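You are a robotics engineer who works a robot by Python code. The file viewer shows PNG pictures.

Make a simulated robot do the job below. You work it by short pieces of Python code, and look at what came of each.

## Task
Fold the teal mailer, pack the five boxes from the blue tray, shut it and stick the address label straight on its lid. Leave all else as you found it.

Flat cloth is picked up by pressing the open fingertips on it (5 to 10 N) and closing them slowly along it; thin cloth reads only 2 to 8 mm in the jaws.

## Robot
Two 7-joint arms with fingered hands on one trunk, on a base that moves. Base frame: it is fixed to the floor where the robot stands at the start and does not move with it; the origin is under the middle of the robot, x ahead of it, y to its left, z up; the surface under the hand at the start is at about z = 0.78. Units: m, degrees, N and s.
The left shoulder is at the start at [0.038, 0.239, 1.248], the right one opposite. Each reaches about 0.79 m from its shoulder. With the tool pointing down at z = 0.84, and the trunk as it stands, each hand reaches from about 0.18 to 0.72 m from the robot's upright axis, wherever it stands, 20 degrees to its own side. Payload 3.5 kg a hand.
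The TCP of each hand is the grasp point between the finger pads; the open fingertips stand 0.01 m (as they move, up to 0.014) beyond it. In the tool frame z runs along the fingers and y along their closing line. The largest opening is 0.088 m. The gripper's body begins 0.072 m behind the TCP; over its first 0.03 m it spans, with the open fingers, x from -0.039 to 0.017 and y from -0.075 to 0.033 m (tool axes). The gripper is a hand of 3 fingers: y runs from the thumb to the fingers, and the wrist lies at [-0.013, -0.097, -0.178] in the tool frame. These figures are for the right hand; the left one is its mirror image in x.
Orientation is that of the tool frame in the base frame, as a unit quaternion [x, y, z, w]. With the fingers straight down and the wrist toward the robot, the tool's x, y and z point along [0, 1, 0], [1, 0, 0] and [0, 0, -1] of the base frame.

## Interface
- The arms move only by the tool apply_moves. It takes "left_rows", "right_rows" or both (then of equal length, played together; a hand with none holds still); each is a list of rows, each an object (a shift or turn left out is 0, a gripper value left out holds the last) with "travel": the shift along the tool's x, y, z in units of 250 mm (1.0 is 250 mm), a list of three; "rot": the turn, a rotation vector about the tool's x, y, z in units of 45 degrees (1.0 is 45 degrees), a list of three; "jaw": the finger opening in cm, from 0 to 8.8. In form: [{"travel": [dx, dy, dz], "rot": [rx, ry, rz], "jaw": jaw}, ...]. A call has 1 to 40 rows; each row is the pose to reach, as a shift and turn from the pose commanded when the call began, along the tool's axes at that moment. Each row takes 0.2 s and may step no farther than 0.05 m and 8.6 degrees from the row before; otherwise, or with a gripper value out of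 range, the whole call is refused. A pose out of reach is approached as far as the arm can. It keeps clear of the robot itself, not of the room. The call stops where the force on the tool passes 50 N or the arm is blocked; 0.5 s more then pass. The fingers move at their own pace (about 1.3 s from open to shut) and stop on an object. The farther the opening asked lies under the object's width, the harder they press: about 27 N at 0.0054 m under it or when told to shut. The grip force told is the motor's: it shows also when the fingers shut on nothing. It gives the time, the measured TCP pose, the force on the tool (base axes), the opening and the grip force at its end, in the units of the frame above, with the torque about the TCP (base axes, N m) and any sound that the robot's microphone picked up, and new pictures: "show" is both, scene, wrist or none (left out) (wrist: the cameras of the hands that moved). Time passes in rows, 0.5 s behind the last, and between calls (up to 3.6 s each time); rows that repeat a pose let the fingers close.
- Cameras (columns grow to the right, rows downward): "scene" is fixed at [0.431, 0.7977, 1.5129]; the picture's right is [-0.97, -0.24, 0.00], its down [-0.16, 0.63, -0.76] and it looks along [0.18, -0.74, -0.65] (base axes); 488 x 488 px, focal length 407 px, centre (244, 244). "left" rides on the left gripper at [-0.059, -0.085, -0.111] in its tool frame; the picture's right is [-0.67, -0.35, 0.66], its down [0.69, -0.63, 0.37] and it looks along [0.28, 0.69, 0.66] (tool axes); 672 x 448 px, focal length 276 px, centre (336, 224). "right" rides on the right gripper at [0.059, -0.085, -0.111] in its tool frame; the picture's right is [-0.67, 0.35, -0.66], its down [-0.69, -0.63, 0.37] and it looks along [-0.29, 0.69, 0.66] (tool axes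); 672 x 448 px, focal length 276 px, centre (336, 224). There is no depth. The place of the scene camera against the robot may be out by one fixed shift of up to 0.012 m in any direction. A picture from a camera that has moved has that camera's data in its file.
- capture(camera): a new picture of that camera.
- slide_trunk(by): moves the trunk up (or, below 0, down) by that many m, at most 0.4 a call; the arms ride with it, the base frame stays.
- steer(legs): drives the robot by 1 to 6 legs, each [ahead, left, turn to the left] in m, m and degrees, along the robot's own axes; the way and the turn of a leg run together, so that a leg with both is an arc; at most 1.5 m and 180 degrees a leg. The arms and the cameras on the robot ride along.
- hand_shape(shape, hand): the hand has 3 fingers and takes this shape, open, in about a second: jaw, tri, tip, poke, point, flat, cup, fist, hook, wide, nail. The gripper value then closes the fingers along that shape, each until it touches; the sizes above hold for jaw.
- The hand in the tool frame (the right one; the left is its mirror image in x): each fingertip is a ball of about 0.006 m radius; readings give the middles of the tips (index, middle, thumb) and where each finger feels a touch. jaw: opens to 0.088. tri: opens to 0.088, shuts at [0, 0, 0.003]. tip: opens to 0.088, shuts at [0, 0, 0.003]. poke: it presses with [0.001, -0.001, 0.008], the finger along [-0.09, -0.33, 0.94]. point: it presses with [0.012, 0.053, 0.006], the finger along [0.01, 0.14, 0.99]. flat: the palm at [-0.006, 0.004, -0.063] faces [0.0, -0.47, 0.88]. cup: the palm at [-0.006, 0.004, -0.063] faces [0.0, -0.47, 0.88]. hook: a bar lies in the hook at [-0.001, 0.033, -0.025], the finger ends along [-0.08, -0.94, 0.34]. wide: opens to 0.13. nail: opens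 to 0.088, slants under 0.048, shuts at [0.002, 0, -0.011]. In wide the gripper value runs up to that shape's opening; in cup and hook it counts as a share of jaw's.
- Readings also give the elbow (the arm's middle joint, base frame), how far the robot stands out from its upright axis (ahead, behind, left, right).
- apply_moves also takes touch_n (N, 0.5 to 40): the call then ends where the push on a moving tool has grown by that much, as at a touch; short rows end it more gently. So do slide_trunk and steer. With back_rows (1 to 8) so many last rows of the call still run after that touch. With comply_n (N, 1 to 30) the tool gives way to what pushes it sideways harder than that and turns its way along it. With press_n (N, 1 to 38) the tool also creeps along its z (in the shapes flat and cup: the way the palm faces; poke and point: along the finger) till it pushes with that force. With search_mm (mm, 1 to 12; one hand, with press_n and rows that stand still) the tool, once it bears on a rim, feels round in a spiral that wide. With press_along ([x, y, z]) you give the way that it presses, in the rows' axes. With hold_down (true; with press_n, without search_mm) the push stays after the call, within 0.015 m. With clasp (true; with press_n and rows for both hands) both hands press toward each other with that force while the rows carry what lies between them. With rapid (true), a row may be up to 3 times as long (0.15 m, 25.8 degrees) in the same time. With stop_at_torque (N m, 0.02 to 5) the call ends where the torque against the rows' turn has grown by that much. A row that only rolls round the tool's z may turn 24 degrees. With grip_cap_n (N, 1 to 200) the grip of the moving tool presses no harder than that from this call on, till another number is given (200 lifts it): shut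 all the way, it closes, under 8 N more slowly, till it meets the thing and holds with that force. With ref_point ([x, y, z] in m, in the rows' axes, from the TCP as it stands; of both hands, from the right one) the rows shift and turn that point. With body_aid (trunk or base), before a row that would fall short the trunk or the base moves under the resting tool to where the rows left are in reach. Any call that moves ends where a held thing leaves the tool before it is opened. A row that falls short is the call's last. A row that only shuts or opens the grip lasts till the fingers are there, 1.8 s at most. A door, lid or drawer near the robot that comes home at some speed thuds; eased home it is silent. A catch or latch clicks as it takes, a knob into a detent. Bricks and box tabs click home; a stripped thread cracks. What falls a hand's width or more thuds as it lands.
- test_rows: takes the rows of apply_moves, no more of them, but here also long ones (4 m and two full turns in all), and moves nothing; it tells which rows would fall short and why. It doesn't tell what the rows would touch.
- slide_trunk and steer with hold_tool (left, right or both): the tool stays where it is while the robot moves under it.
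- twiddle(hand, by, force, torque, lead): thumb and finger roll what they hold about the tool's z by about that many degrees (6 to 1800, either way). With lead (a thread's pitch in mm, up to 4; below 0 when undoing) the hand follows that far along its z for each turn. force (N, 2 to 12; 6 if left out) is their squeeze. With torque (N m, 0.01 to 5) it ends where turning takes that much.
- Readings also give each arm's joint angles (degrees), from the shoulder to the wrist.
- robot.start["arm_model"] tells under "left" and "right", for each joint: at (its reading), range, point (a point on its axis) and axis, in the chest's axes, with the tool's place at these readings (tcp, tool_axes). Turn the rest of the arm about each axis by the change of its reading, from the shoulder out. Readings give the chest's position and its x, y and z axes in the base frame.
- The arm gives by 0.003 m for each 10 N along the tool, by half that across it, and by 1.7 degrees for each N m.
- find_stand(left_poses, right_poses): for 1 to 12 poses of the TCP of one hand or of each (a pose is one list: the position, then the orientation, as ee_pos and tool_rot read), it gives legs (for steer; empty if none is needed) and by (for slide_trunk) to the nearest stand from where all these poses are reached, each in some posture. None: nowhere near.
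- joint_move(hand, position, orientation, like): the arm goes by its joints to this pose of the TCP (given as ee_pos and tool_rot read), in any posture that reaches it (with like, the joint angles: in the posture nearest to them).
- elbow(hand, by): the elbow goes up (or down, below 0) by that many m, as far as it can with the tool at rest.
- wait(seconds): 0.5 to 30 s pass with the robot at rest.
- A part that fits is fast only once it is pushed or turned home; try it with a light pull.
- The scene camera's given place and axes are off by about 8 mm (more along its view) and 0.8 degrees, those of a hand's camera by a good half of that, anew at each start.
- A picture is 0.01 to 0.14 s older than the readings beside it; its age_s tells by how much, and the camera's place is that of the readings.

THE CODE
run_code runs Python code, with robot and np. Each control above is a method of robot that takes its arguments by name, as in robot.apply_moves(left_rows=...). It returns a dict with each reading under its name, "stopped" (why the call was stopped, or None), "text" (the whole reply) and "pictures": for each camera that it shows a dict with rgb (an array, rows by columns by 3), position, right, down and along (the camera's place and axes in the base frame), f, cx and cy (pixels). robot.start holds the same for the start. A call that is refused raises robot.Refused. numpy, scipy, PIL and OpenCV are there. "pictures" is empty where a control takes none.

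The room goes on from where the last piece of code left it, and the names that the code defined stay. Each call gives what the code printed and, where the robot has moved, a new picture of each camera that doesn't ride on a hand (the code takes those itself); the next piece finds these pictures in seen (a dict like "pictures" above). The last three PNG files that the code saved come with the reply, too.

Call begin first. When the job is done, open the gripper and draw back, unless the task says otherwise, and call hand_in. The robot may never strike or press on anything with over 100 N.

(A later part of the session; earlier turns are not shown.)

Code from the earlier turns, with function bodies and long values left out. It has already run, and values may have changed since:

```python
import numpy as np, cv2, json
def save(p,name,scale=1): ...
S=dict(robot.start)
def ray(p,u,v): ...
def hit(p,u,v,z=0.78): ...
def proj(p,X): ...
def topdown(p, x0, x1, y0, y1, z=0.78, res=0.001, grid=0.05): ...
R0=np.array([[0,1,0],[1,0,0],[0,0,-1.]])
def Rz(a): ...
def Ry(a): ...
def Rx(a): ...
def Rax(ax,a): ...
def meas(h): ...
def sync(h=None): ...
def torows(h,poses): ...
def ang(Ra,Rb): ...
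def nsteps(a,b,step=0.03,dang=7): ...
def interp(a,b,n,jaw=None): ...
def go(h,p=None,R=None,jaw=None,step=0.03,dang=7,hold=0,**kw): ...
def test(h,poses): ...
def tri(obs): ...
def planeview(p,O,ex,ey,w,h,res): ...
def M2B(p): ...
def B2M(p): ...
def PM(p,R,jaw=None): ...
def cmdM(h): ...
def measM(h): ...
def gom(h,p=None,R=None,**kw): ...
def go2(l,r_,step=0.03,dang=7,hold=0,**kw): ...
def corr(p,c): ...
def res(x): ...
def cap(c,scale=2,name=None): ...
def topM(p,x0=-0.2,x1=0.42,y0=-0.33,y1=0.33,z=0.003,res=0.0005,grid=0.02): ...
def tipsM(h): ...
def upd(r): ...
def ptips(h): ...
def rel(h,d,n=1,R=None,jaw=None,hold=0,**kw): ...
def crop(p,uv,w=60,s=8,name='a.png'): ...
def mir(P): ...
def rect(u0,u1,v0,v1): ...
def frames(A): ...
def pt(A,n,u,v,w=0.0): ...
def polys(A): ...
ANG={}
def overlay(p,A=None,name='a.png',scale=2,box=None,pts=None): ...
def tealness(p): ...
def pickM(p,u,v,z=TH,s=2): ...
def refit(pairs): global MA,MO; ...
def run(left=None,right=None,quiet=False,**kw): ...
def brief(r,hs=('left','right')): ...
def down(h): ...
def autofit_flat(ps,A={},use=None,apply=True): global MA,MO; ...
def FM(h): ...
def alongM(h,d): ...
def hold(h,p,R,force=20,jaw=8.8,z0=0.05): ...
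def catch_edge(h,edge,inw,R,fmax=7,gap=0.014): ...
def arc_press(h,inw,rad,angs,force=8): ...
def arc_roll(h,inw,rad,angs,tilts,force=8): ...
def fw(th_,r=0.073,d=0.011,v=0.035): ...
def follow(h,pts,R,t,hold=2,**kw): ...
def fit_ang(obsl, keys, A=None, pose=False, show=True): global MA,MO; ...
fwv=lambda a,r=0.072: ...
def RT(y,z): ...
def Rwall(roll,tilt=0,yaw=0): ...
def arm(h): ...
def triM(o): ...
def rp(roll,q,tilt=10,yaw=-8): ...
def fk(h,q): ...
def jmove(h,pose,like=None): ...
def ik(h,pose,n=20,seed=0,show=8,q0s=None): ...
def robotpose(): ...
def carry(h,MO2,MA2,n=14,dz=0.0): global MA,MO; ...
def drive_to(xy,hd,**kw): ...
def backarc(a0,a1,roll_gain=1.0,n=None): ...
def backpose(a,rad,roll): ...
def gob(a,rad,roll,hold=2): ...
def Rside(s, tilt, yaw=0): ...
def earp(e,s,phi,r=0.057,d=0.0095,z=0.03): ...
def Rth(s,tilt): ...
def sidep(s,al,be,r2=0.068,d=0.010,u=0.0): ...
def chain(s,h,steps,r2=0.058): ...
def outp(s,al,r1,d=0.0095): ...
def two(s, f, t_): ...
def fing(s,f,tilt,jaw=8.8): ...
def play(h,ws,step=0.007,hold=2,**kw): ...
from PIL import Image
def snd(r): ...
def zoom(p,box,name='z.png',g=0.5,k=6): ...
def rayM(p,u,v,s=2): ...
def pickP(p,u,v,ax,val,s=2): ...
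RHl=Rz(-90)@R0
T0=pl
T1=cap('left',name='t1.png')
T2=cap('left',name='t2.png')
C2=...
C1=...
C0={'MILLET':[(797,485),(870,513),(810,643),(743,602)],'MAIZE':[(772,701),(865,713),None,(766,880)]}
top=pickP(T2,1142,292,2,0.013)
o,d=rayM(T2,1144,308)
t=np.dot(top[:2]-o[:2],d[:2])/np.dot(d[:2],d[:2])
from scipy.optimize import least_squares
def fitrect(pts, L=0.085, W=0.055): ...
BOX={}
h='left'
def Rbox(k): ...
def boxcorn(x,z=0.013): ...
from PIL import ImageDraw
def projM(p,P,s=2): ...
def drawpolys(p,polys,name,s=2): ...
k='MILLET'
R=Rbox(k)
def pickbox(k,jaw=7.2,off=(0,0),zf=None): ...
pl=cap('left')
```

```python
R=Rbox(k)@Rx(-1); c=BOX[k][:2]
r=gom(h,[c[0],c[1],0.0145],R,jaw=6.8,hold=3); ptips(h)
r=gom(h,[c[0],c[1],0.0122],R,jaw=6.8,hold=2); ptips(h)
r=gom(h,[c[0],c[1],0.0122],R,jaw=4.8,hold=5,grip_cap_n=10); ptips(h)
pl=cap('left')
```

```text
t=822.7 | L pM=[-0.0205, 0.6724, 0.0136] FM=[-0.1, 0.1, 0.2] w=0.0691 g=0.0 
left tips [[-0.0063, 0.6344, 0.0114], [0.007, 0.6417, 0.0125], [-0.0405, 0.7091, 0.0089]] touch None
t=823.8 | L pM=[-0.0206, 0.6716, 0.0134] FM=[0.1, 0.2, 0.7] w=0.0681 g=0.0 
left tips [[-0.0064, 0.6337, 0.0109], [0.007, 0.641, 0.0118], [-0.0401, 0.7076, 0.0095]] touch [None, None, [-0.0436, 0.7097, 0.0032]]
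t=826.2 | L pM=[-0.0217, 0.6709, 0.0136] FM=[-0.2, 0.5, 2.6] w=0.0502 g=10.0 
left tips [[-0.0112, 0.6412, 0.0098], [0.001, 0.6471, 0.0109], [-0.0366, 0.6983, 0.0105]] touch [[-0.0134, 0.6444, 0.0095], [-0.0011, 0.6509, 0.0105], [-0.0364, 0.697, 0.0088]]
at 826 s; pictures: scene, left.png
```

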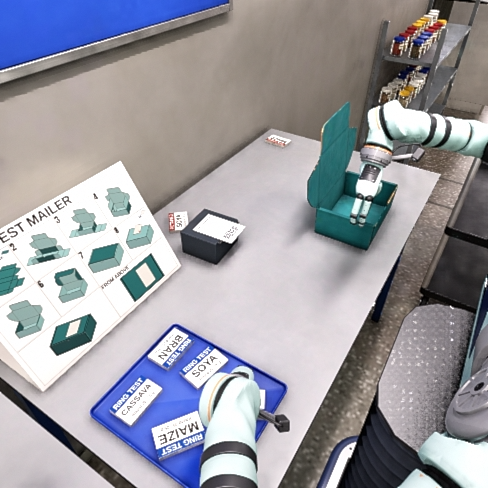

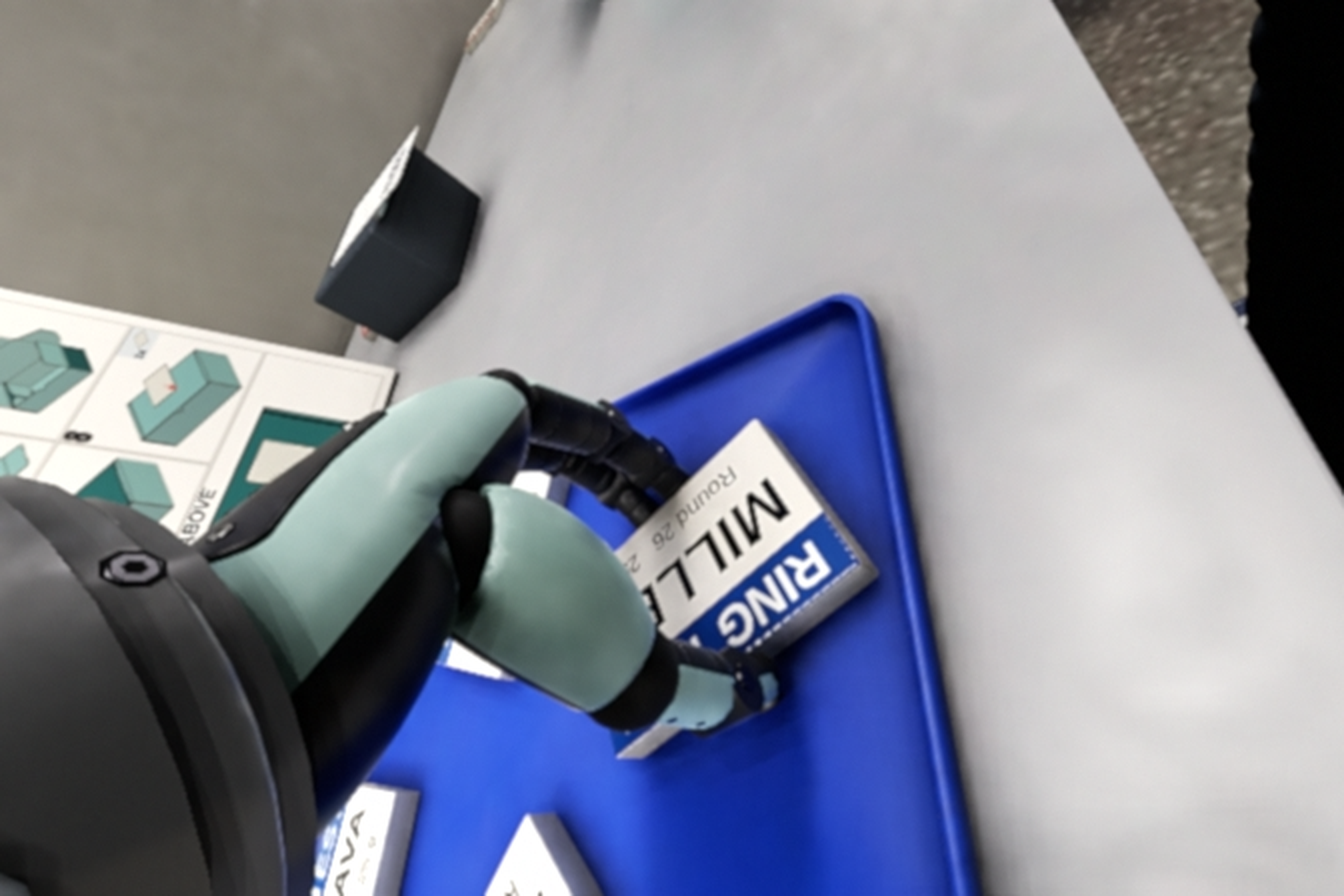

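```python
r=gom(h,[c[0],c[1],0.03],R,step=0.005,hold=1); ptips(h)
r=gom(h,[c[0],c[1],0.08],R,step=0.015,hold=1); ptips(h)
RP=RHl@Rx(-1)
r=gom(h,[0.0,0.60,0.15],RP,step=0.025,hold=1); ptips(h)
drive_to(M2B([-0.407,-0.03,0])[:2],-18.2)
ptips(h)
pl=cap('left'); overlay(pl,ANG,'ol.png'); pr=cap('right'); overlay(pr,ANG,'or.png')
```

```text
t=827.6 | L pM=[-0.0207, 0.6735, 0.0298] FM=[0.3, 0.2, -0.2] w=0.0498 g=9.9 
left tips [[-0.0117, 0.6437, 0.0278], [0.0029, 0.6508, 0.0273], [-0.0356, 0.7008, 0.0266]] touch [[-0.0121, 0.6475, 0.0274], [0.0005, 0.6543, 0.0271], [-0.0342, 0.6983, 0.0258]]
t=829.1 | L pM=[-0.0215, 0.6744, 0.0789] FM=[0.2, 0.5, -0.5] w=0.0494 g=9.1 
left tips [[-0.0124, 0.6446, 0.0769], [0.0008, 0.6509, 0.0765], [-0.0366, 0.7025, 0.076]] touch [[-0.0137, 0.6489, 0.0767], [-0.0011, 0.6542, 0.0767], [-0.0348, 0.699, 0.075]]
t=831.5 | L pM=[-0.0001, 0.6, 0.1502] FM=[-0.7, -0.3, -1.0] w=0.0493 g=10.2 
left tips [[-0.0054, 0.5685, 0.1483], [0.0095, 0.5692, 0.1468], [-0.0002, 0.6309, 0.1469]] touch [[-0.0054, 0.573, 0.1476], [0.0096, 0.5728, 0.1484], [-0.0001, 0.6269, 0.1463]]
t=835.1 | L pM=[0.0002, 0.0626, 0.1503] FM=[-1.0, -0.3, -0.7] w=0.0494 g=7.4 | R pM=[-0.073, -0.2815, 0.2007] FM=[0.5, 0.5, -0.5] w=0.0299 g=0.1 
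[-0.0616, -0.1389, -18.2] [-0.401 -0.028  0.   ]
left tips [[-0.0057, 0.0306, 0.1474], [0.0101, 0.0299, 0.1483], [0.0001, 0.0943, 0.1469]] touch [[-0.0051, 0.0358, 0.1481], [0.0101, 0.0355, 0.1481], [-0.0004, 0.0904, 0.1485]]
at 835 s; pictures: scene, ol.png, right.png, or.png
```

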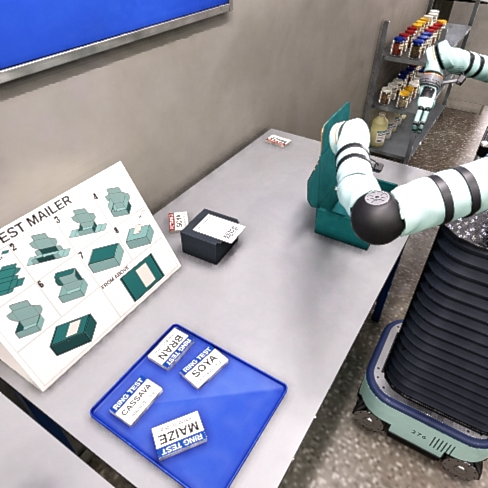

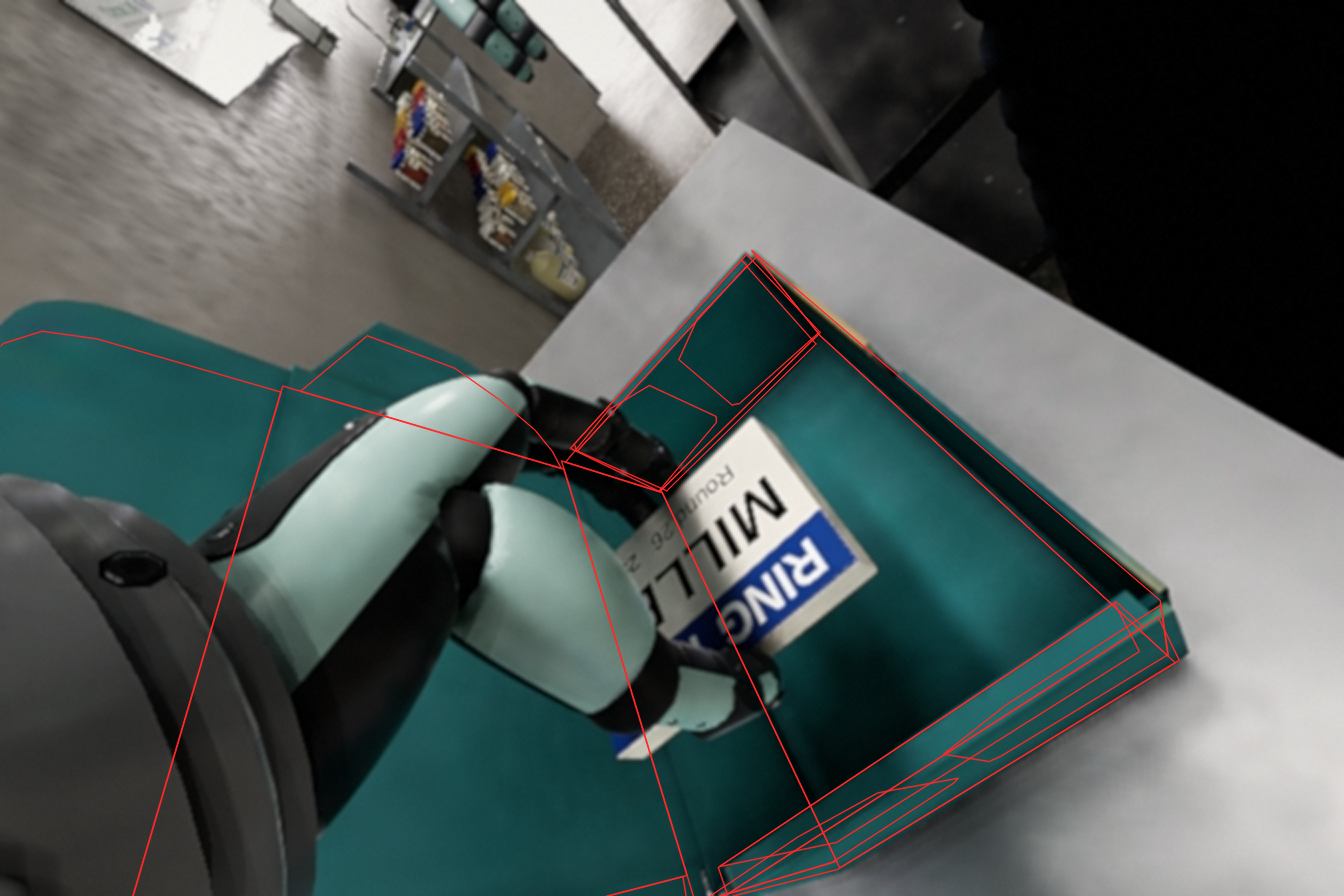

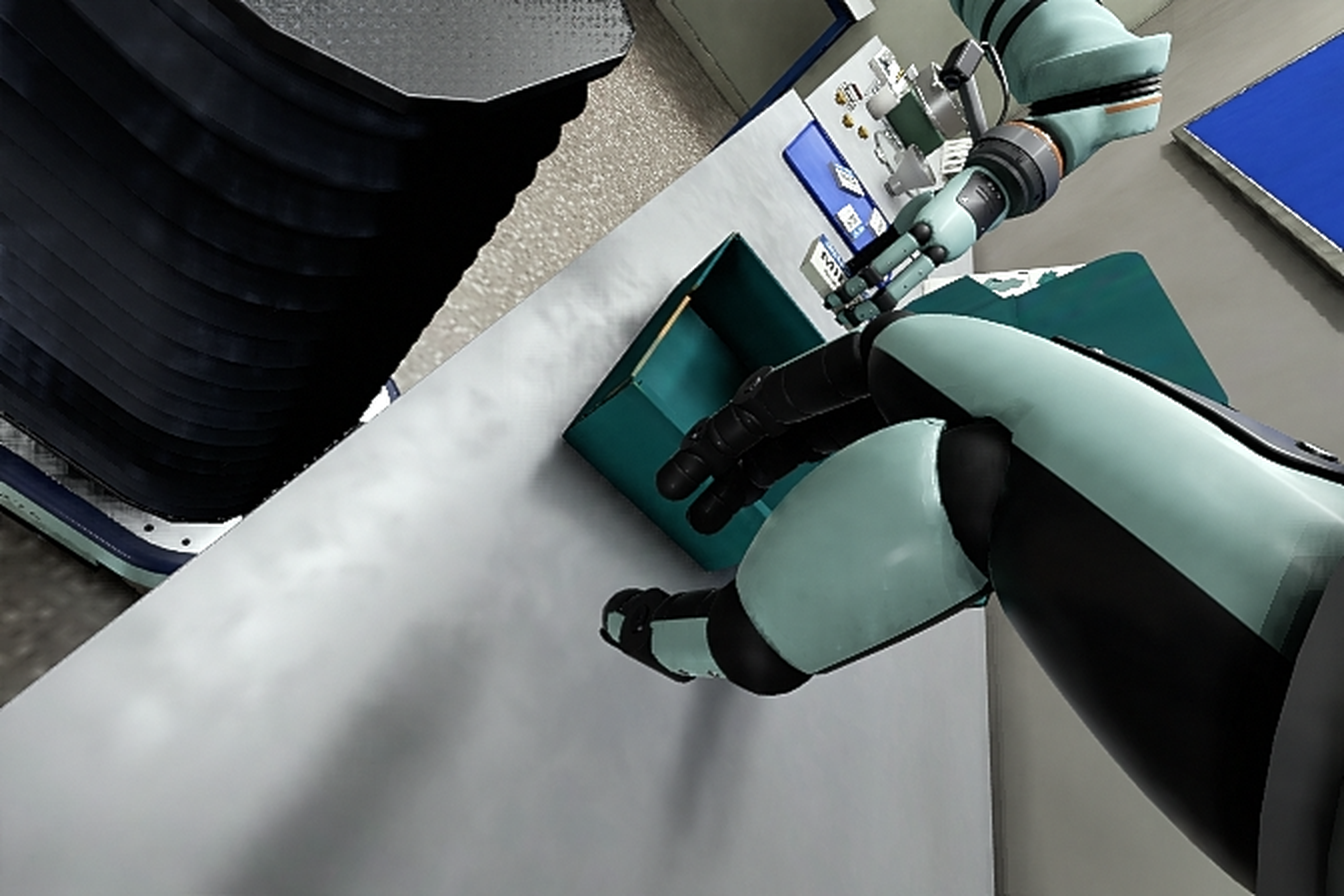

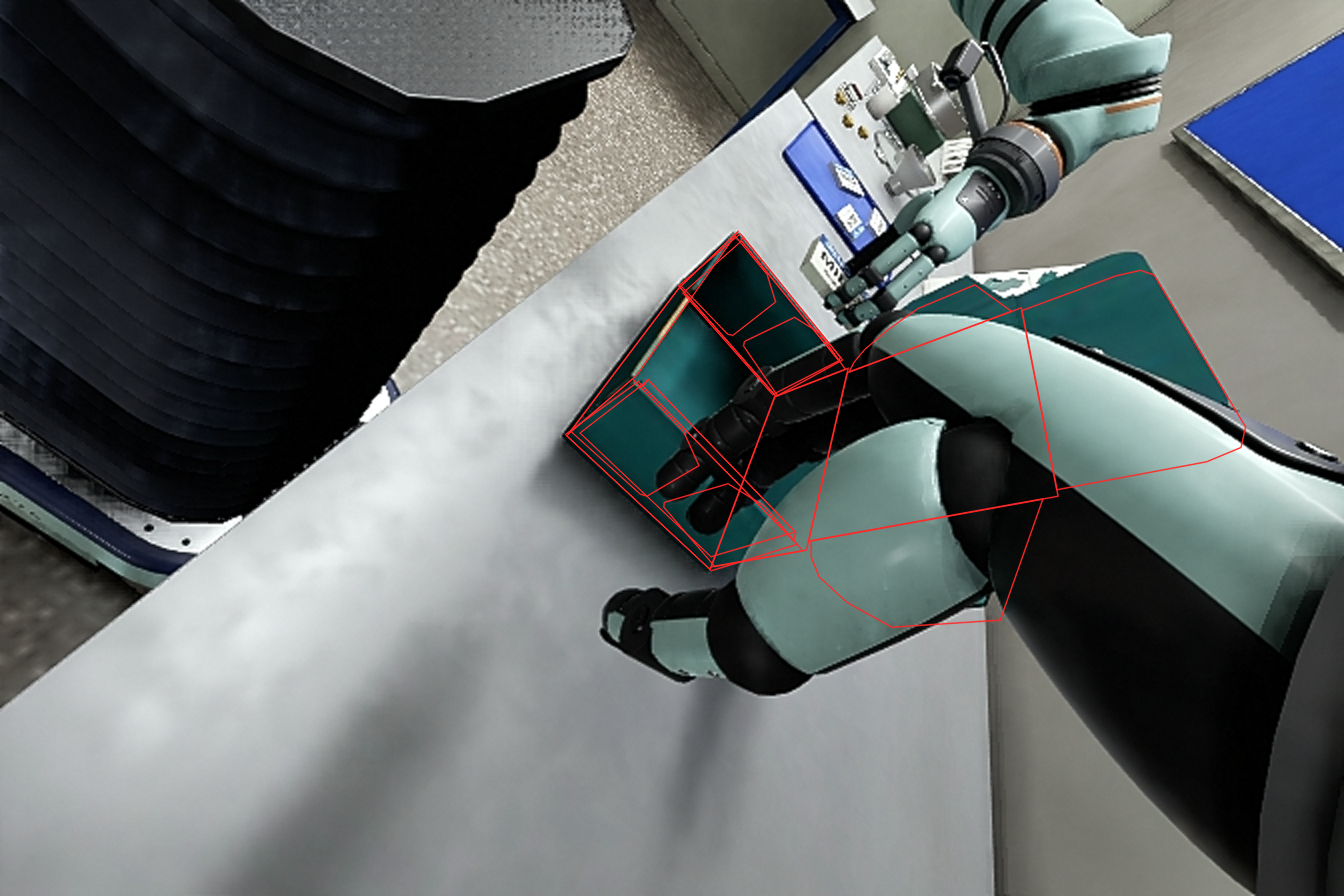

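```python
def placebox(u,v,layer):
    zt=0.003+0.011*layer+0.0095
    r=gom(h,[u,v,0.125],RP,step=0.025,quiet=True)
    r=gom(h,[u,v,zt+0.012],RP,step=0.015,hold=1); 
    if r['stopped']: return False
    r=gom(h,[u,v,zt-0.006],RP,step=0.002,touch_n=2.0); ptips(h)
    z=measM(h)[0][2]
    if abs(z-zt)>0.005: print('odd height',z,zt); return False
    r=gom(h,[u,v,z+0.0003],RP,jaw=6.6,hold=4); ptips(h)
    r=gom(h,[u,v,z+0.02],RP,jaw=6.6,step=0.005,quiet=True)
    r=gom(h,[u,v,0.14],RP,jaw=6.6,step=0.025,hold=1)
    return True
print(test(h,[PM([0.015,-0.042,0.125],RP,None),PM([0.015,-0.042,0.012],RP,None)]))
```

```text
every row is in reach
left fingertips at the last pose, as now bent (base frame): [[0.315, -0.308, 0.79], [0.33, -0.313, 0.79], [0.34, -0.249, 0.79]]
{'stopped': None, 'text': 'every row is in reach\nleft fingertips at the last pose, as now bent (base frame): [[0.315, -0.308, 0.79], [0.33, -0.313, 0.79], [0.34, -0.249, 0.79]]', 'every row is in reach': '', 'left fingertips at the last pose, as now bent (base frame)': [[0.315, -0.308, 0.79], [0.33, -0.313, 0.79], [0.34, -0.249, 0.79]], 'pictures': {}}
at 835 s; pictures: scene
```

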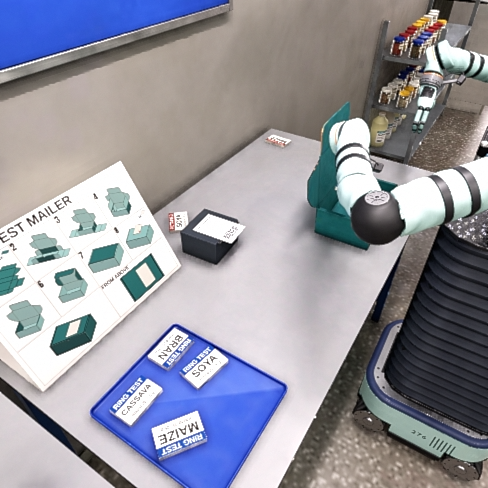

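```python
print(placebox(0.015,-0.042,0))
pl=cap('left')
```

```text
t=838.3 | L pM=[0.0157, -0.0402, 0.0254] FM=[0.1, -0.2, -1.5] w=0.0494 g=6.6 
t=840.3 STOP: stopped in row 8 (left hand): the force on the tool changed by as much as was asked; the commanded pose now lies on the row's line, as far along as th | L pM=[0.0155, -0.0408, 0.0128] FM=[-0.2, 0.6, -0.7] w=0.0496 g=9.7 
left tips [[0.0091, -0.0723, 0.0096], [0.0239, -0.0716, 0.0104], [0.0154, -0.0091, 0.0094]] touch [[0.0102, -0.0677, 0.0095], [0.0241, -0.0679, 0.0101], [0.0148, -0.0135, 0.0092]]
t=841.5 | L pM=[0.0156, -0.0429, 0.0136] FM=[0.2, -0.2, -0.3] w=0.0666 g=0.0 
left tips [[0.0103, -0.0819, 0.0105], [0.0247, -0.0823, 0.0113], [0.0157, -0.0026, 0.01]] touch None
t=844.1 | L pM=[0.0149, -0.042, 0.1409] FM=[-0.2, -0.1, 0.0] w=0.0668 g=0.0 
True
at 844 s; pictures: scene, left.png
```

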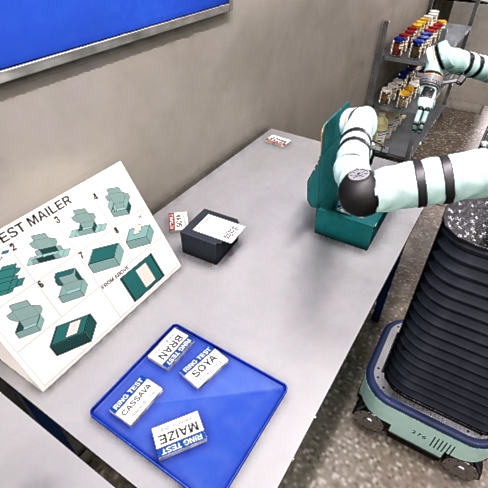

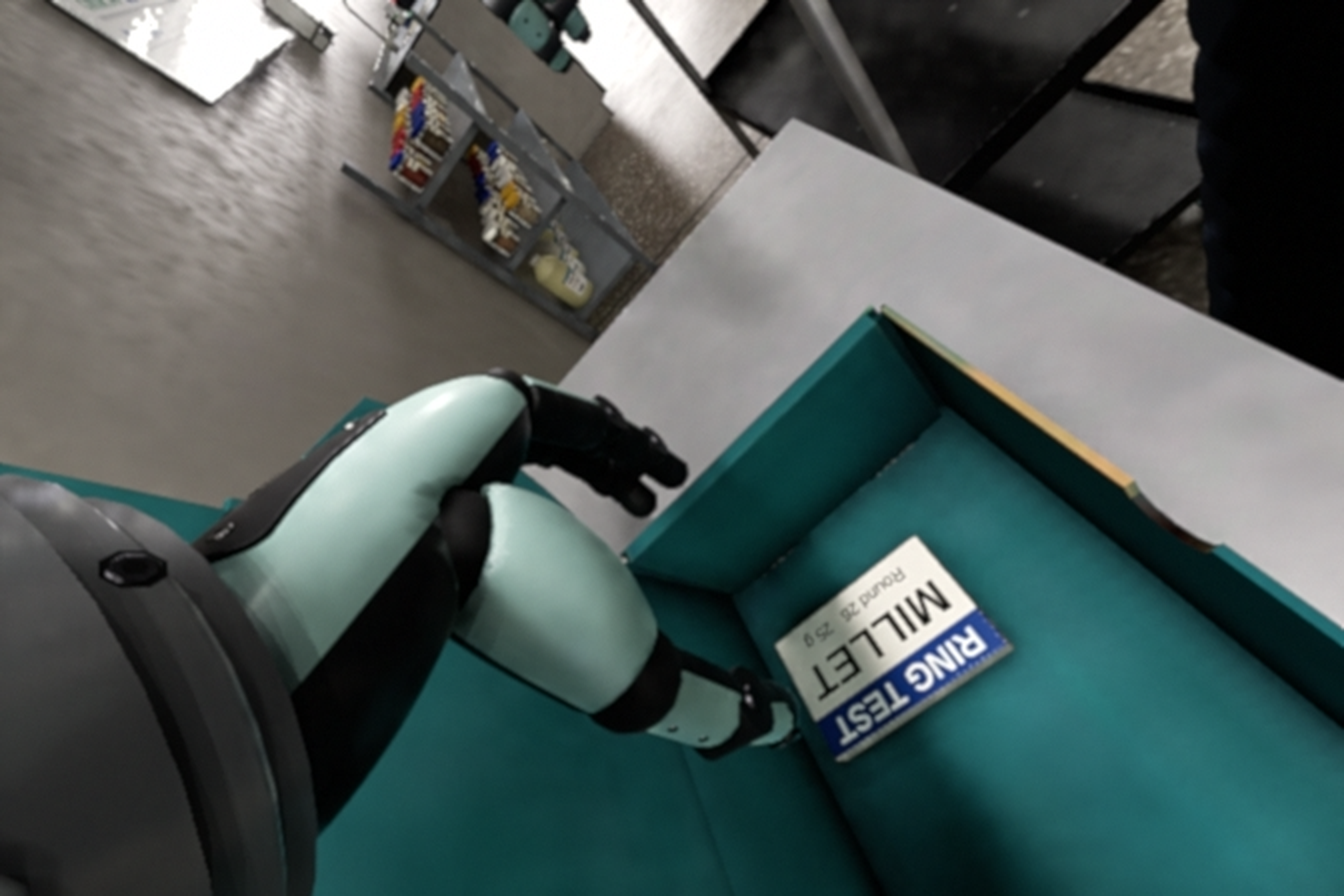

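```python
def pickbox(k,jaw=7.0,off=(0,0)):
    R=Rbox(k)@Rx(-1); c=np.array([BOX[k][0]+off[0],BOX[k][1]+off[1]])
    gom(h,[c[0],c[1],0.045],R,jaw=jaw,step=0.02,quiet=True)
    gom(h,[c[0],c[1],0.022],R,jaw=jaw,step=0.008,hold=1,quiet=True)
    r=gom(h,[c[0],c[1],0.0122],R,jaw=jaw,step=0.002,touch_n=4); ptips(h)
    z=measM(h)[0][2]
    if z>0.0155: print('stopped high',z); return False
    r=gom(h,[c[0],c[1],0.0122],R,jaw=4.7,hold=6,grip_cap_n=10); ptips(h)
    if not 0.046<S['left_width']<0.057: print('bad width'); return False
    r=gom(h,[c[0],c[1],0.03],R,step=0.005,hold=1,quiet=True); 
    if r['stopped']: print(r['stopped']); return False
    r=gom(h,[c[0],c[1],0.08],R,step=0.015,hold=1); ptips(h)
    return True
def totray(k):
    gom(h,[0.0,0.10,0.15],RP,step=0.03,quiet=True)
    drive_to(M2B([-0.405,0.51,0])[:2],-18.3)
    R=Rbox(k)@Rx(-1)
    gom(h,[BOX[k][0],BOX[k][1],0.11],R,jaw=7.0,step=0.03,quiet=True)
    gom(h,[BOX[k][0],BOX[k][1],0.045],R,jaw=7.0,step=0.02,hold=1)
    p=cap('left'); drawpolys(p,[boxcorn(BOX[j],0.014) for j in BOX],'left.png'); return p
def tomailer():
    r=gom(h,[0.0,0.60,0.15],RP,step=0.025,hold=1,quiet=True)
    drive_to(M2B([-0.407,-0.03,0])[:2],-18.2); ptips(h)
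    return 0.046<S['left_width']<0.057
del BOX['MILLET']
pl=totray('MAIZE')
```

```text
t=849.0 | L pM=[-0.0017, 0.6348, 0.1515] FM=[0.0, 0.5, -0.4] w=0.0669 g=0.1 | R pM=[-0.0745, 0.255, 0.1997] FM=[0.5, 0.7, 0.5] w=0.0299 g=0.0 
[0.1027, 0.3752, -18.7] [-0.404  0.512  0.   ]
t=852.4 | L pM=[0.0439, 0.7806, 0.0435] FM=[0.3, 0.2, 0.6] w=0.0705 g=0.1
at 852 s; pictures: scene, left.png
```

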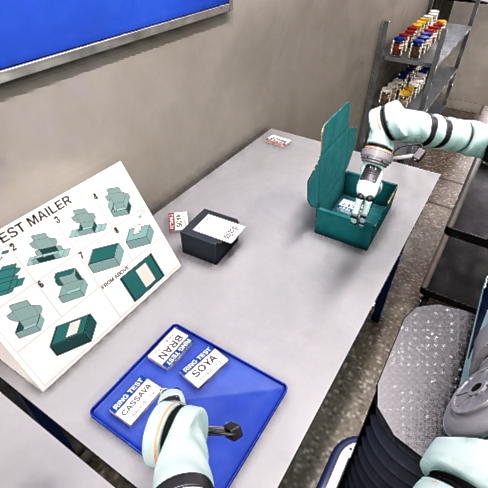

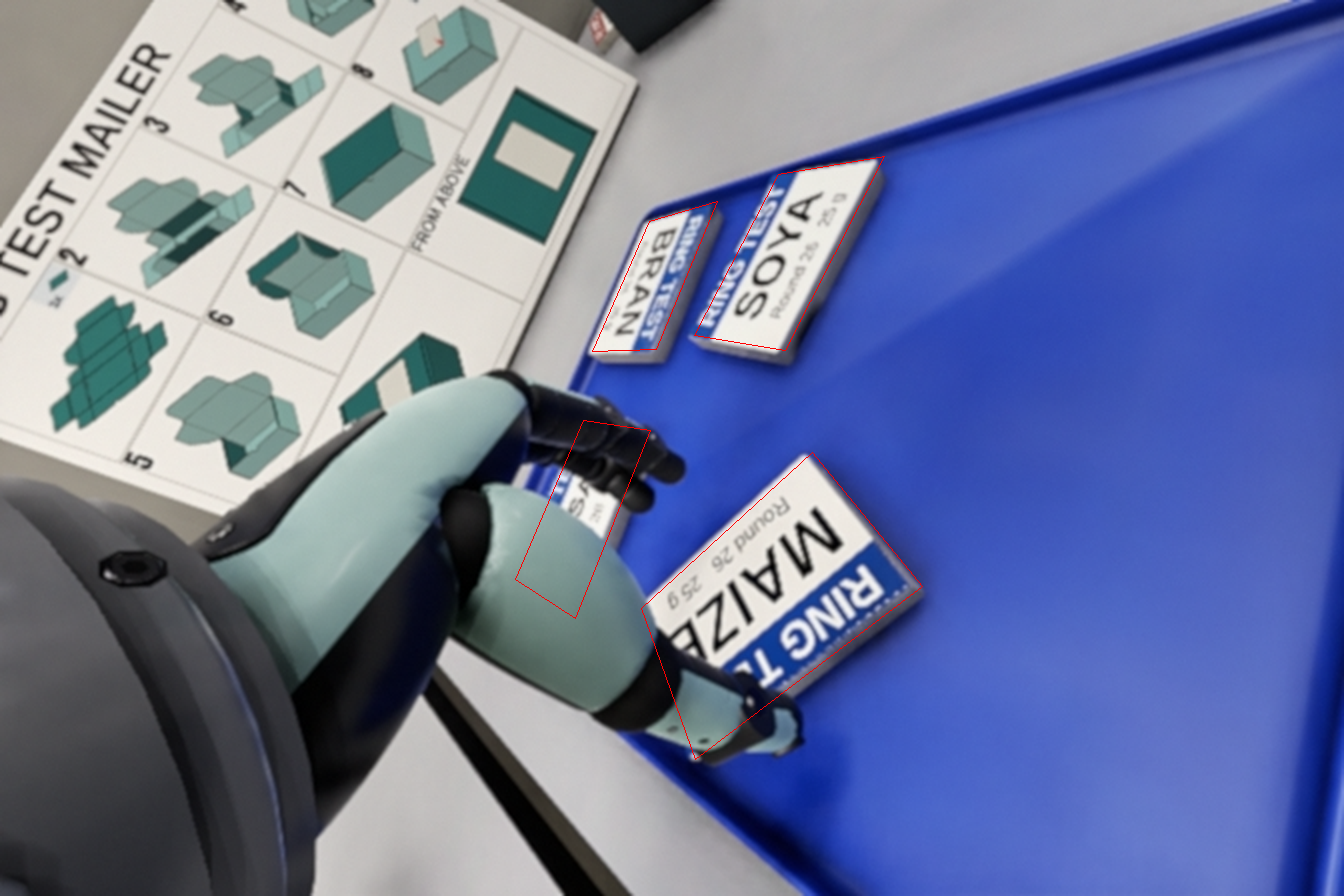

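```python
if pickbox('MAIZE') and tomailer():
    if placebox(0.015,0.042,0):
        pl=cap('left',name='placed.png')
        del BOX['MAIZE']
        pl=totray('SOYA')
```

```text
t=855.2 | L pM=[0.0474, 0.7818, 0.0129] FM=[-0.8, 0.3, 0.3] w=0.0705 g=0.0 
left tips [[0.0775, 0.753, 0.0092], [0.086, 0.765, 0.011], [0.0138, 0.8067, 0.0091]] touch [None, None, [0.0111, 0.8073, 0.0032]]
t=857.2 | L pM=[0.0471, 0.7813, 0.0134] FM=[-0.0, 0.5, 2.7] w=0.0500 g=10.2 
left tips [[0.0689, 0.7592, 0.01], [0.0771, 0.7699, 0.0115], [0.0204, 0.8003, 0.01]] touch [[0.066, 0.7616, 0.0106], [0.0743, 0.772, 0.0111], [0.0215, 0.7984, 0.0086]]
t=859.5 | L pM=[0.0456, 0.7825, 0.0813] FM=[-0.5, 0.2, -0.8] w=0.0500 g=10.4 
left tips [[0.0675, 0.7596, 0.0768], [0.0764, 0.7716, 0.0788], [0.0188, 0.8016, 0.0778]] touch [[0.0647, 0.7631, 0.0782], [0.0729, 0.7738, 0.0785], [0.0229, 0.7993, 0.0779]]
t=865.2 | L pM=[-0.0029, 0.0527, 0.1528] FM=[0.7, 0.2, -0.3] w=0.0489 g=9.9 | R pM=[-0.08, -0.2909, 0.2011] FM=[-0.3, -0.2, 0.2] w=0.0299 g=0.0 
[-0.0716, -0.138, -19.0] [-0.411 -0.03   0.   ]
left tips [[-0.0083, 0.0215, 0.1504], [0.0058, 0.0212, 0.1503], [-0.0026, 0.0844, 0.1502]] touch [[-0.0075, 0.0252, 0.1499], [0.0064, 0.026, 0.1504], [-0.0029, 0.081, 0.1512]]
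t=868.0 | L pM=[0.0148, 0.0433, 0.0212] FM=[0.7, -1.0, -0.2] w=0.0499 g=10.1 
t=870.0 STOP: stopped in row 7 (left hand): the force on the tool changed by as much as was asked; the commanded pose now lies on the row's line, as far along as th | L pM=[0.015, 0.041, 0.0126] FM=[-0.4, -1.0, -0.5] w=0.0487 g=10.4 
left tips [[0.0099, 0.0108, 0.01], [0.0237, 0.0093, 0.0105], [0.0159, 0.0723, 0.01]] touch [[0.0102, 0.0139, 0.0095], [0.0241, 0.0135, 0.0099], [0.0149, 0.0693, 0.0104]]
t=871.2 | L pM=[0.0139, 0.0424, 0.0137] FM=[-0.0, 0.3, -0.2] w=0.0651 g=0.1 
left tips [[0.009, 0.0029, 0.0105], [0.0233, 0.0037, 0.012], [0.0136, 0.0831, 0.0108]] touch None
t=873.7 | L pM=[0.0172, 0.0414, 0.1405] FM=[0.2, -0.0, 0.2] w=0.0656 g=0.0 
t=878.3 | L pM=[0.0102, 0.6434, 0.1504] FM=[0.2, -0.3, -0.9] w=0.0656 g=0.1 | R pM=[-0.0744, 0.2548, 0.2019] FM=[-0.1, -0.8, -1.3] w=0.0299 g=0.0 
[0.1071, 0.3764, -19.7] [-0.4    0.514  0.   ]
t=882.2 | L pM=[0.0852, 0.6436, 0.0446] FM=[-0.3, -0.2, -0.7] w=0.0690 g=0.1
at 882 s; pictures: scene, placed.png, left.png
```

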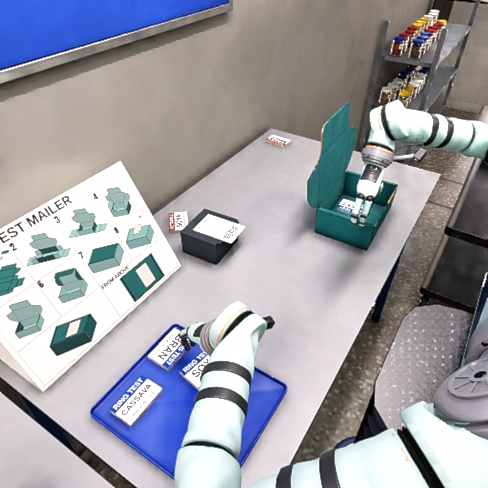

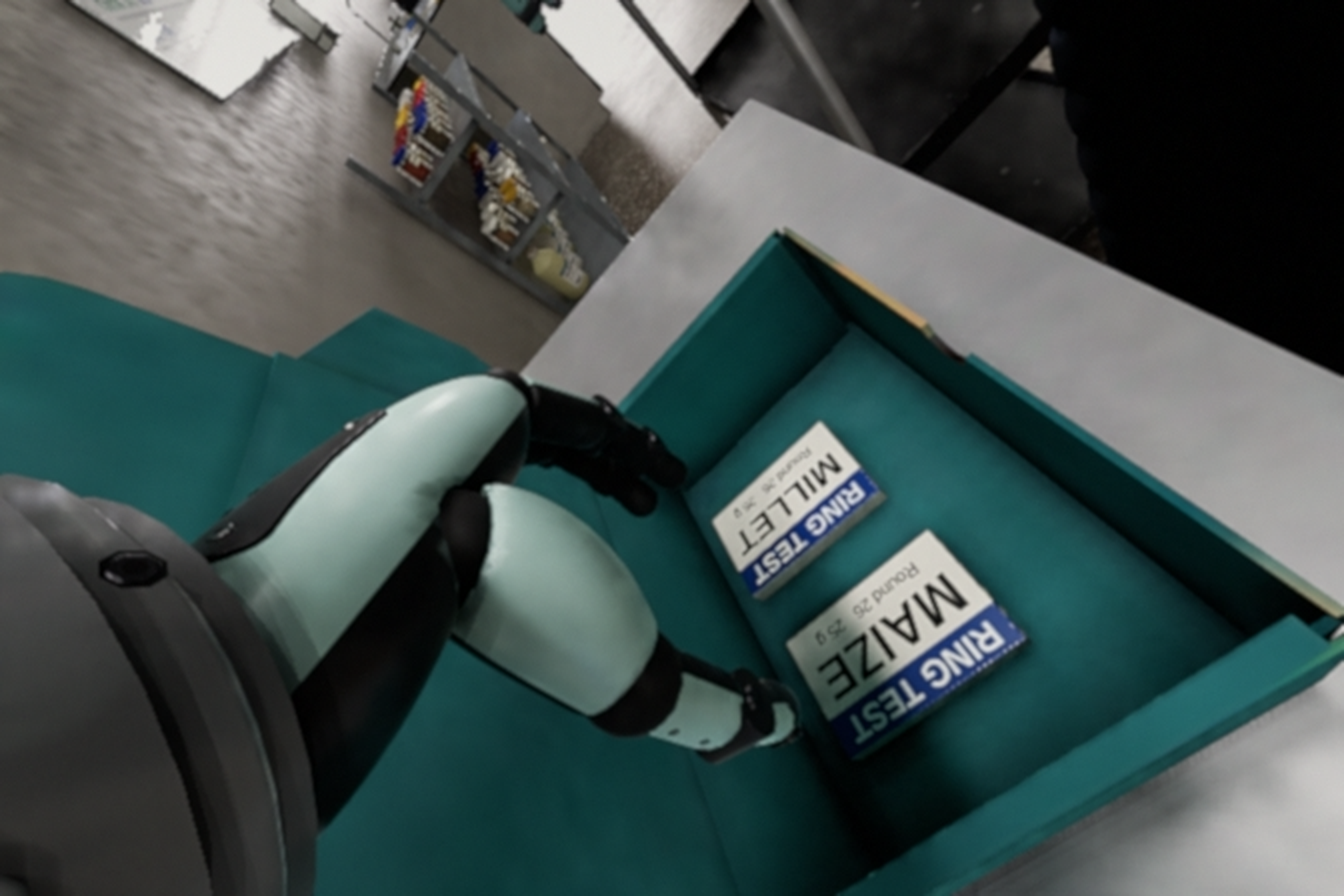

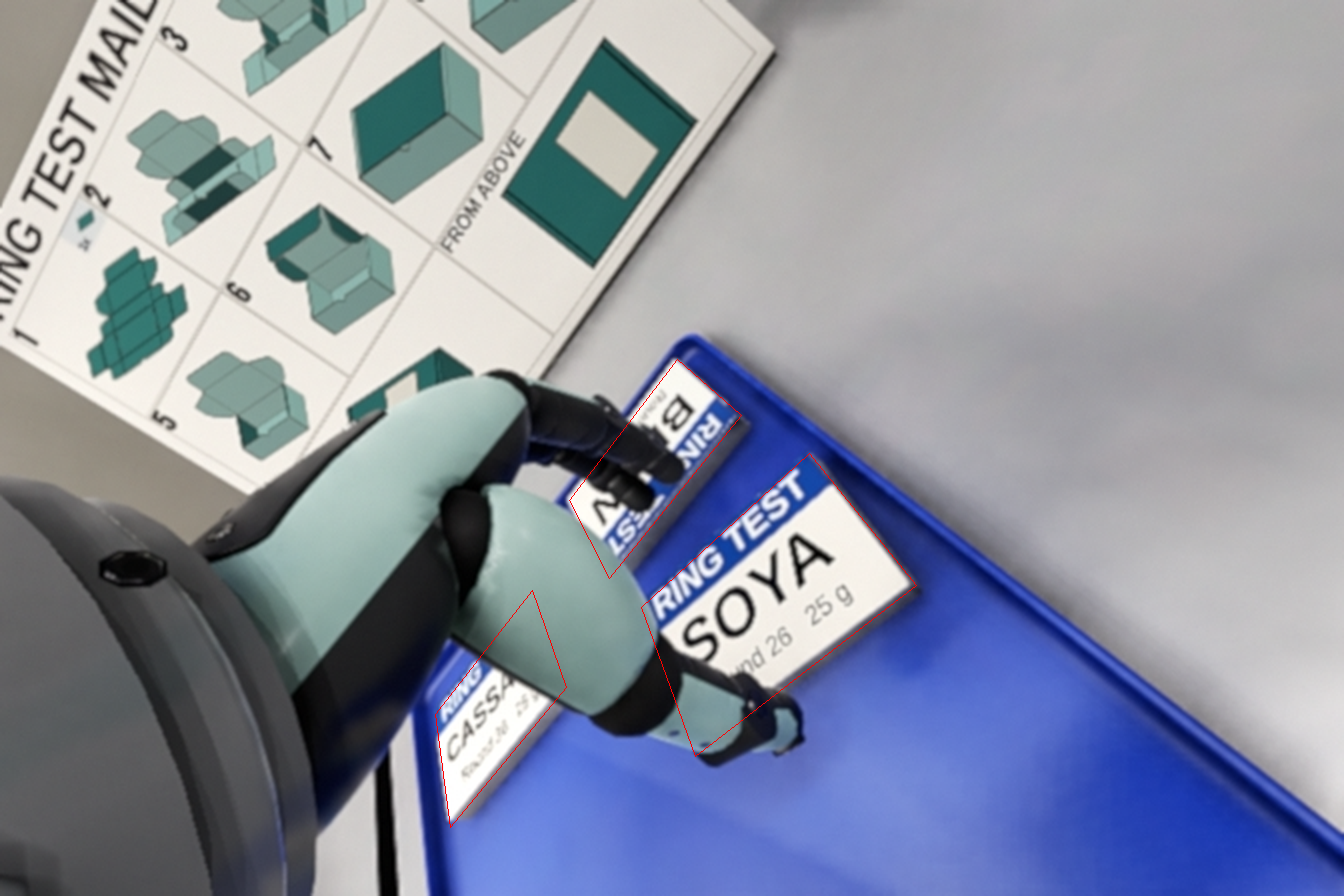

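```python
BOARD=pl
if pickbox('SOYA',jaw=6.8) and tomailer():
    if placebox(0.015,-0.042,1):
        pl=cap('left',name='placed.png')
        del BOX['SOYA']
        pl=totray('CASSAVA')
```

```text
t=885.1 | L pM=[0.0862, 0.6446, 0.0127] FM=[1.0, 0.7, 1.3] w=0.0668 g=0.0 
left tips [[0.1252, 0.6334, 0.0095], [0.1282, 0.646, 0.01], [0.0455, 0.6523, 0.0089]] touch [None, None, [0.0414, 0.6493, 0.0027]]
t=887.2 | L pM=[0.0888, 0.6453, 0.0128] FM=[-0.5, 0.1, 2.6] w=0.0491 g=10.4 
left tips [[0.1162, 0.6349, 0.0101], [0.1201, 0.6487, 0.0094], [0.0559, 0.6501, 0.0094]] touch [[0.114, 0.6355, 0.0106], [0.1157, 0.6496, 0.0088], [0.0586, 0.6494, 0.0082]]
t=889.7 | L pM=[0.0878, 0.646, 0.0809] FM=[-0.6, -1.0, -0.9] w=0.0493 g=9.9 
left tips [[0.1153, 0.6357, 0.0783], [0.1189, 0.6494, 0.0783], [0.0559, 0.6526, 0.0779]] touch [[0.1127, 0.6364, 0.0779], [0.1152, 0.6506, 0.0778], [0.0588, 0.6515, 0.0779]]
t=896.0 | L pM=[-0.0065, 0.0798, 0.1522] FM=[0.3, -1.4, -0.2] w=0.0492 g=10.2 | R pM=[-0.0717, -0.2687, 0.2009] FM=[-0.2, -0.7, -0.1] w=0.0299 g=0.1 
[-0.0636, -0.1293, -17.9] [-0.406 -0.02   0.   ]
left tips [[-0.0111, 0.0508, 0.1497], [0.0031, 0.05, 0.1499], [-0.0064, 0.1124, 0.149]] touch [[-0.0108, 0.0539, 0.1505], [0.0032, 0.0537, 0.1498], [-0.0075, 0.1087, 0.1484]]
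t=899.6 | L pM=[0.0142, -0.0412, 0.033] FM=[-0.2, 0.6, -0.8] w=0.0492 g=9.7 
t=901.6 STOP: stopped in row 7 (left hand): the force on the tool changed by as much as was asked; the commanded pose now lies on the row's line, as far along as th | L pM=[0.0164, -0.0418, 0.0234] FM=[-0.2, 0.4, 0.8] w=0.0492 g=9.6 
left tips [[0.011, -0.0706, 0.0209], [0.0252, -0.0718, 0.021], [0.0163, -0.0089, 0.0196]] touch [[0.0116, -0.0678, 0.0215], [0.0257, -0.0678, 0.0207], [0.0158, -0.0131, 0.0197]]
t=902.9 | L pM=[0.0144, -0.0425, 0.0235] FM=[-0.1, 0.0, 0.0] w=0.0671 g=0.0 
left tips [[0.0095, -0.0803, 0.0203], [0.0249, -0.0819, 0.0203], [0.0156, -0.0018, 0.0192]] touch None
t=905.4 | L pM=[0.014, -0.0418, 0.1394] FM=[-0.6, 0.4, 0.3] w=0.0671 g=0.1 
t=910.1 | L pM=[0.0, 0.6206, 0.1497] FM=[0.2, -1.0, 0.8] w=0.0672 g=0.0 | R pM=[-0.0716, 0.2549, 0.2] FM=[0.5, 0.1, -0.5] w=0.0299 g=0.1 
[0.1001, 0.3703, -17.7] [-0.405  0.506  0.   ]
t=914.7 | L pM=[0.1559, 0.7717, 0.0453] FM=[-0.2, 0.2, 0.3] w=0.0702 g=0.1
at 915 s; pictures: scene, placed.png, left.png
```

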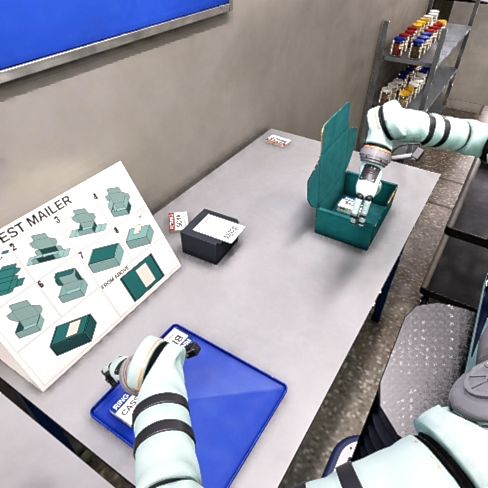

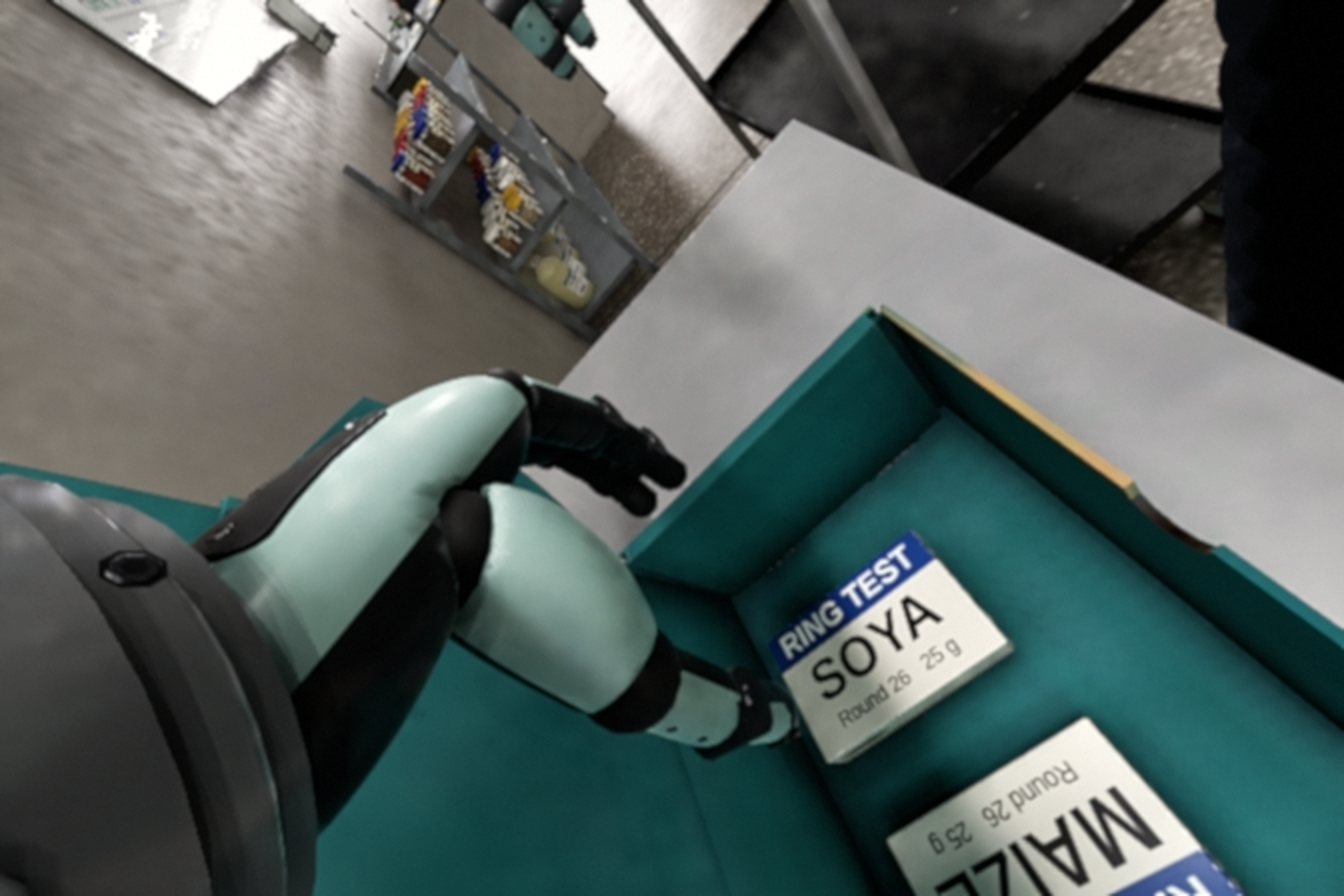

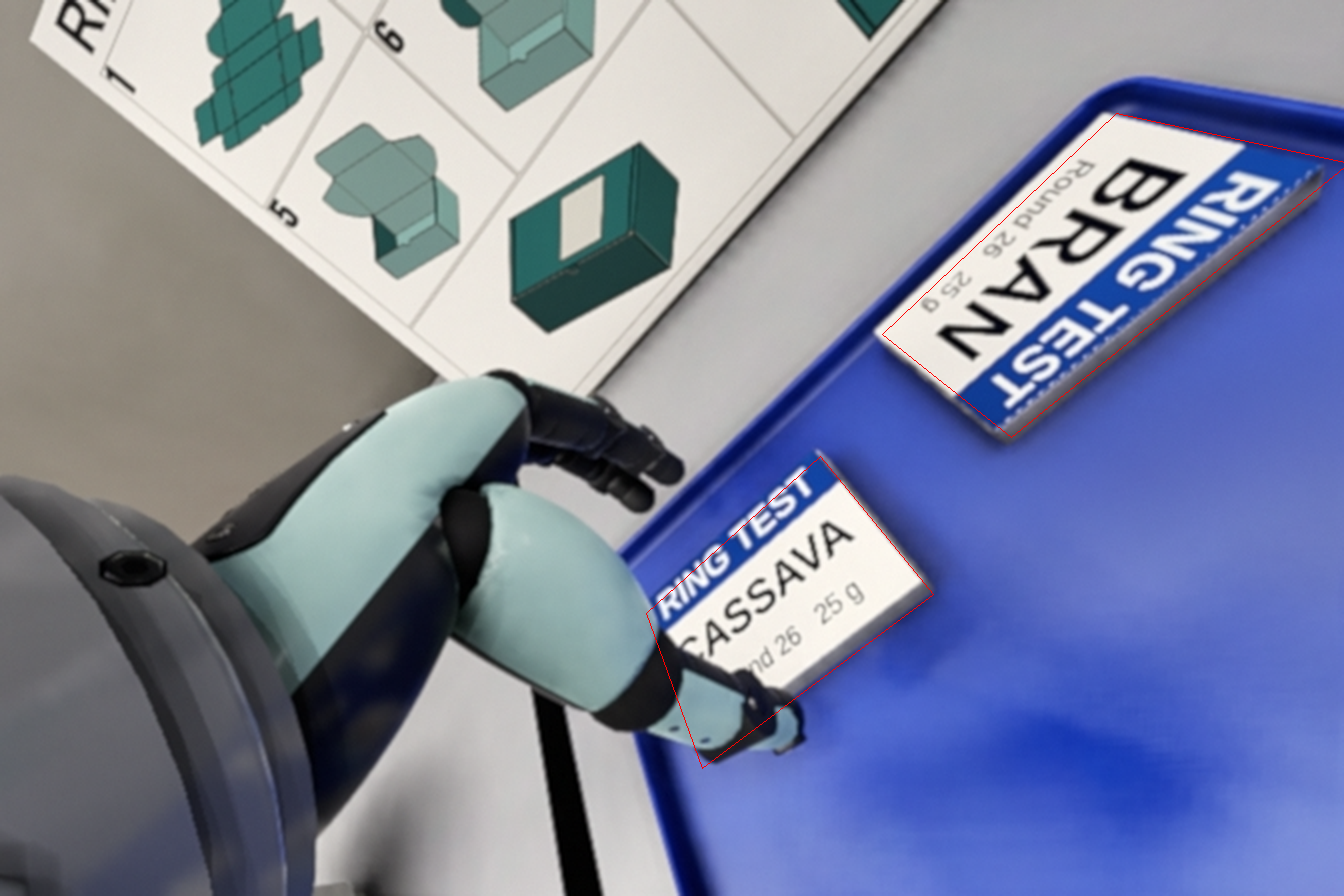

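```python
for nm,a in [('C far',(817,450)),('C near',(924,582)),('C near2',(785,684)),('B1',(1110,112)),('B2',(1322,165)),('B3',(1003,428)),('B4',(873,331))]: print(nm,pickP(pl,*a,2,0.014))
for nm,a in [('rim top',(720,470)),('rim top',(1000,180)),('rim top v',(1250,100))]: print(nm,pickP(pl,*a,2,0.012))
print('rim foot',pickP(pl,755,452,2,0.003))
zoom(pl,(300,150,480,300),g=1,k=6)
```

```text
C far [0.1842 0.7274 0.014 ]
C near [0.1304 0.7289 0.014 ]
C near2 [0.1321 0.7773 0.014 ]
B1 [0.2006 0.602  0.014 ]
B2 [0.1473 0.6044 0.014 ]
B3 [0.1485 0.6874 0.014 ]
B4 [0.2041 0.6878 0.014 ]
rim top [0.2097 0.7599 0.012 ]
rim top [0.2139 0.6283 0.012 ]
rim top v [0.1734 0.591  0.012 ]
rim foot [0.2118 0.747  0.003 ]
at 915 s; pictures: z.png
```

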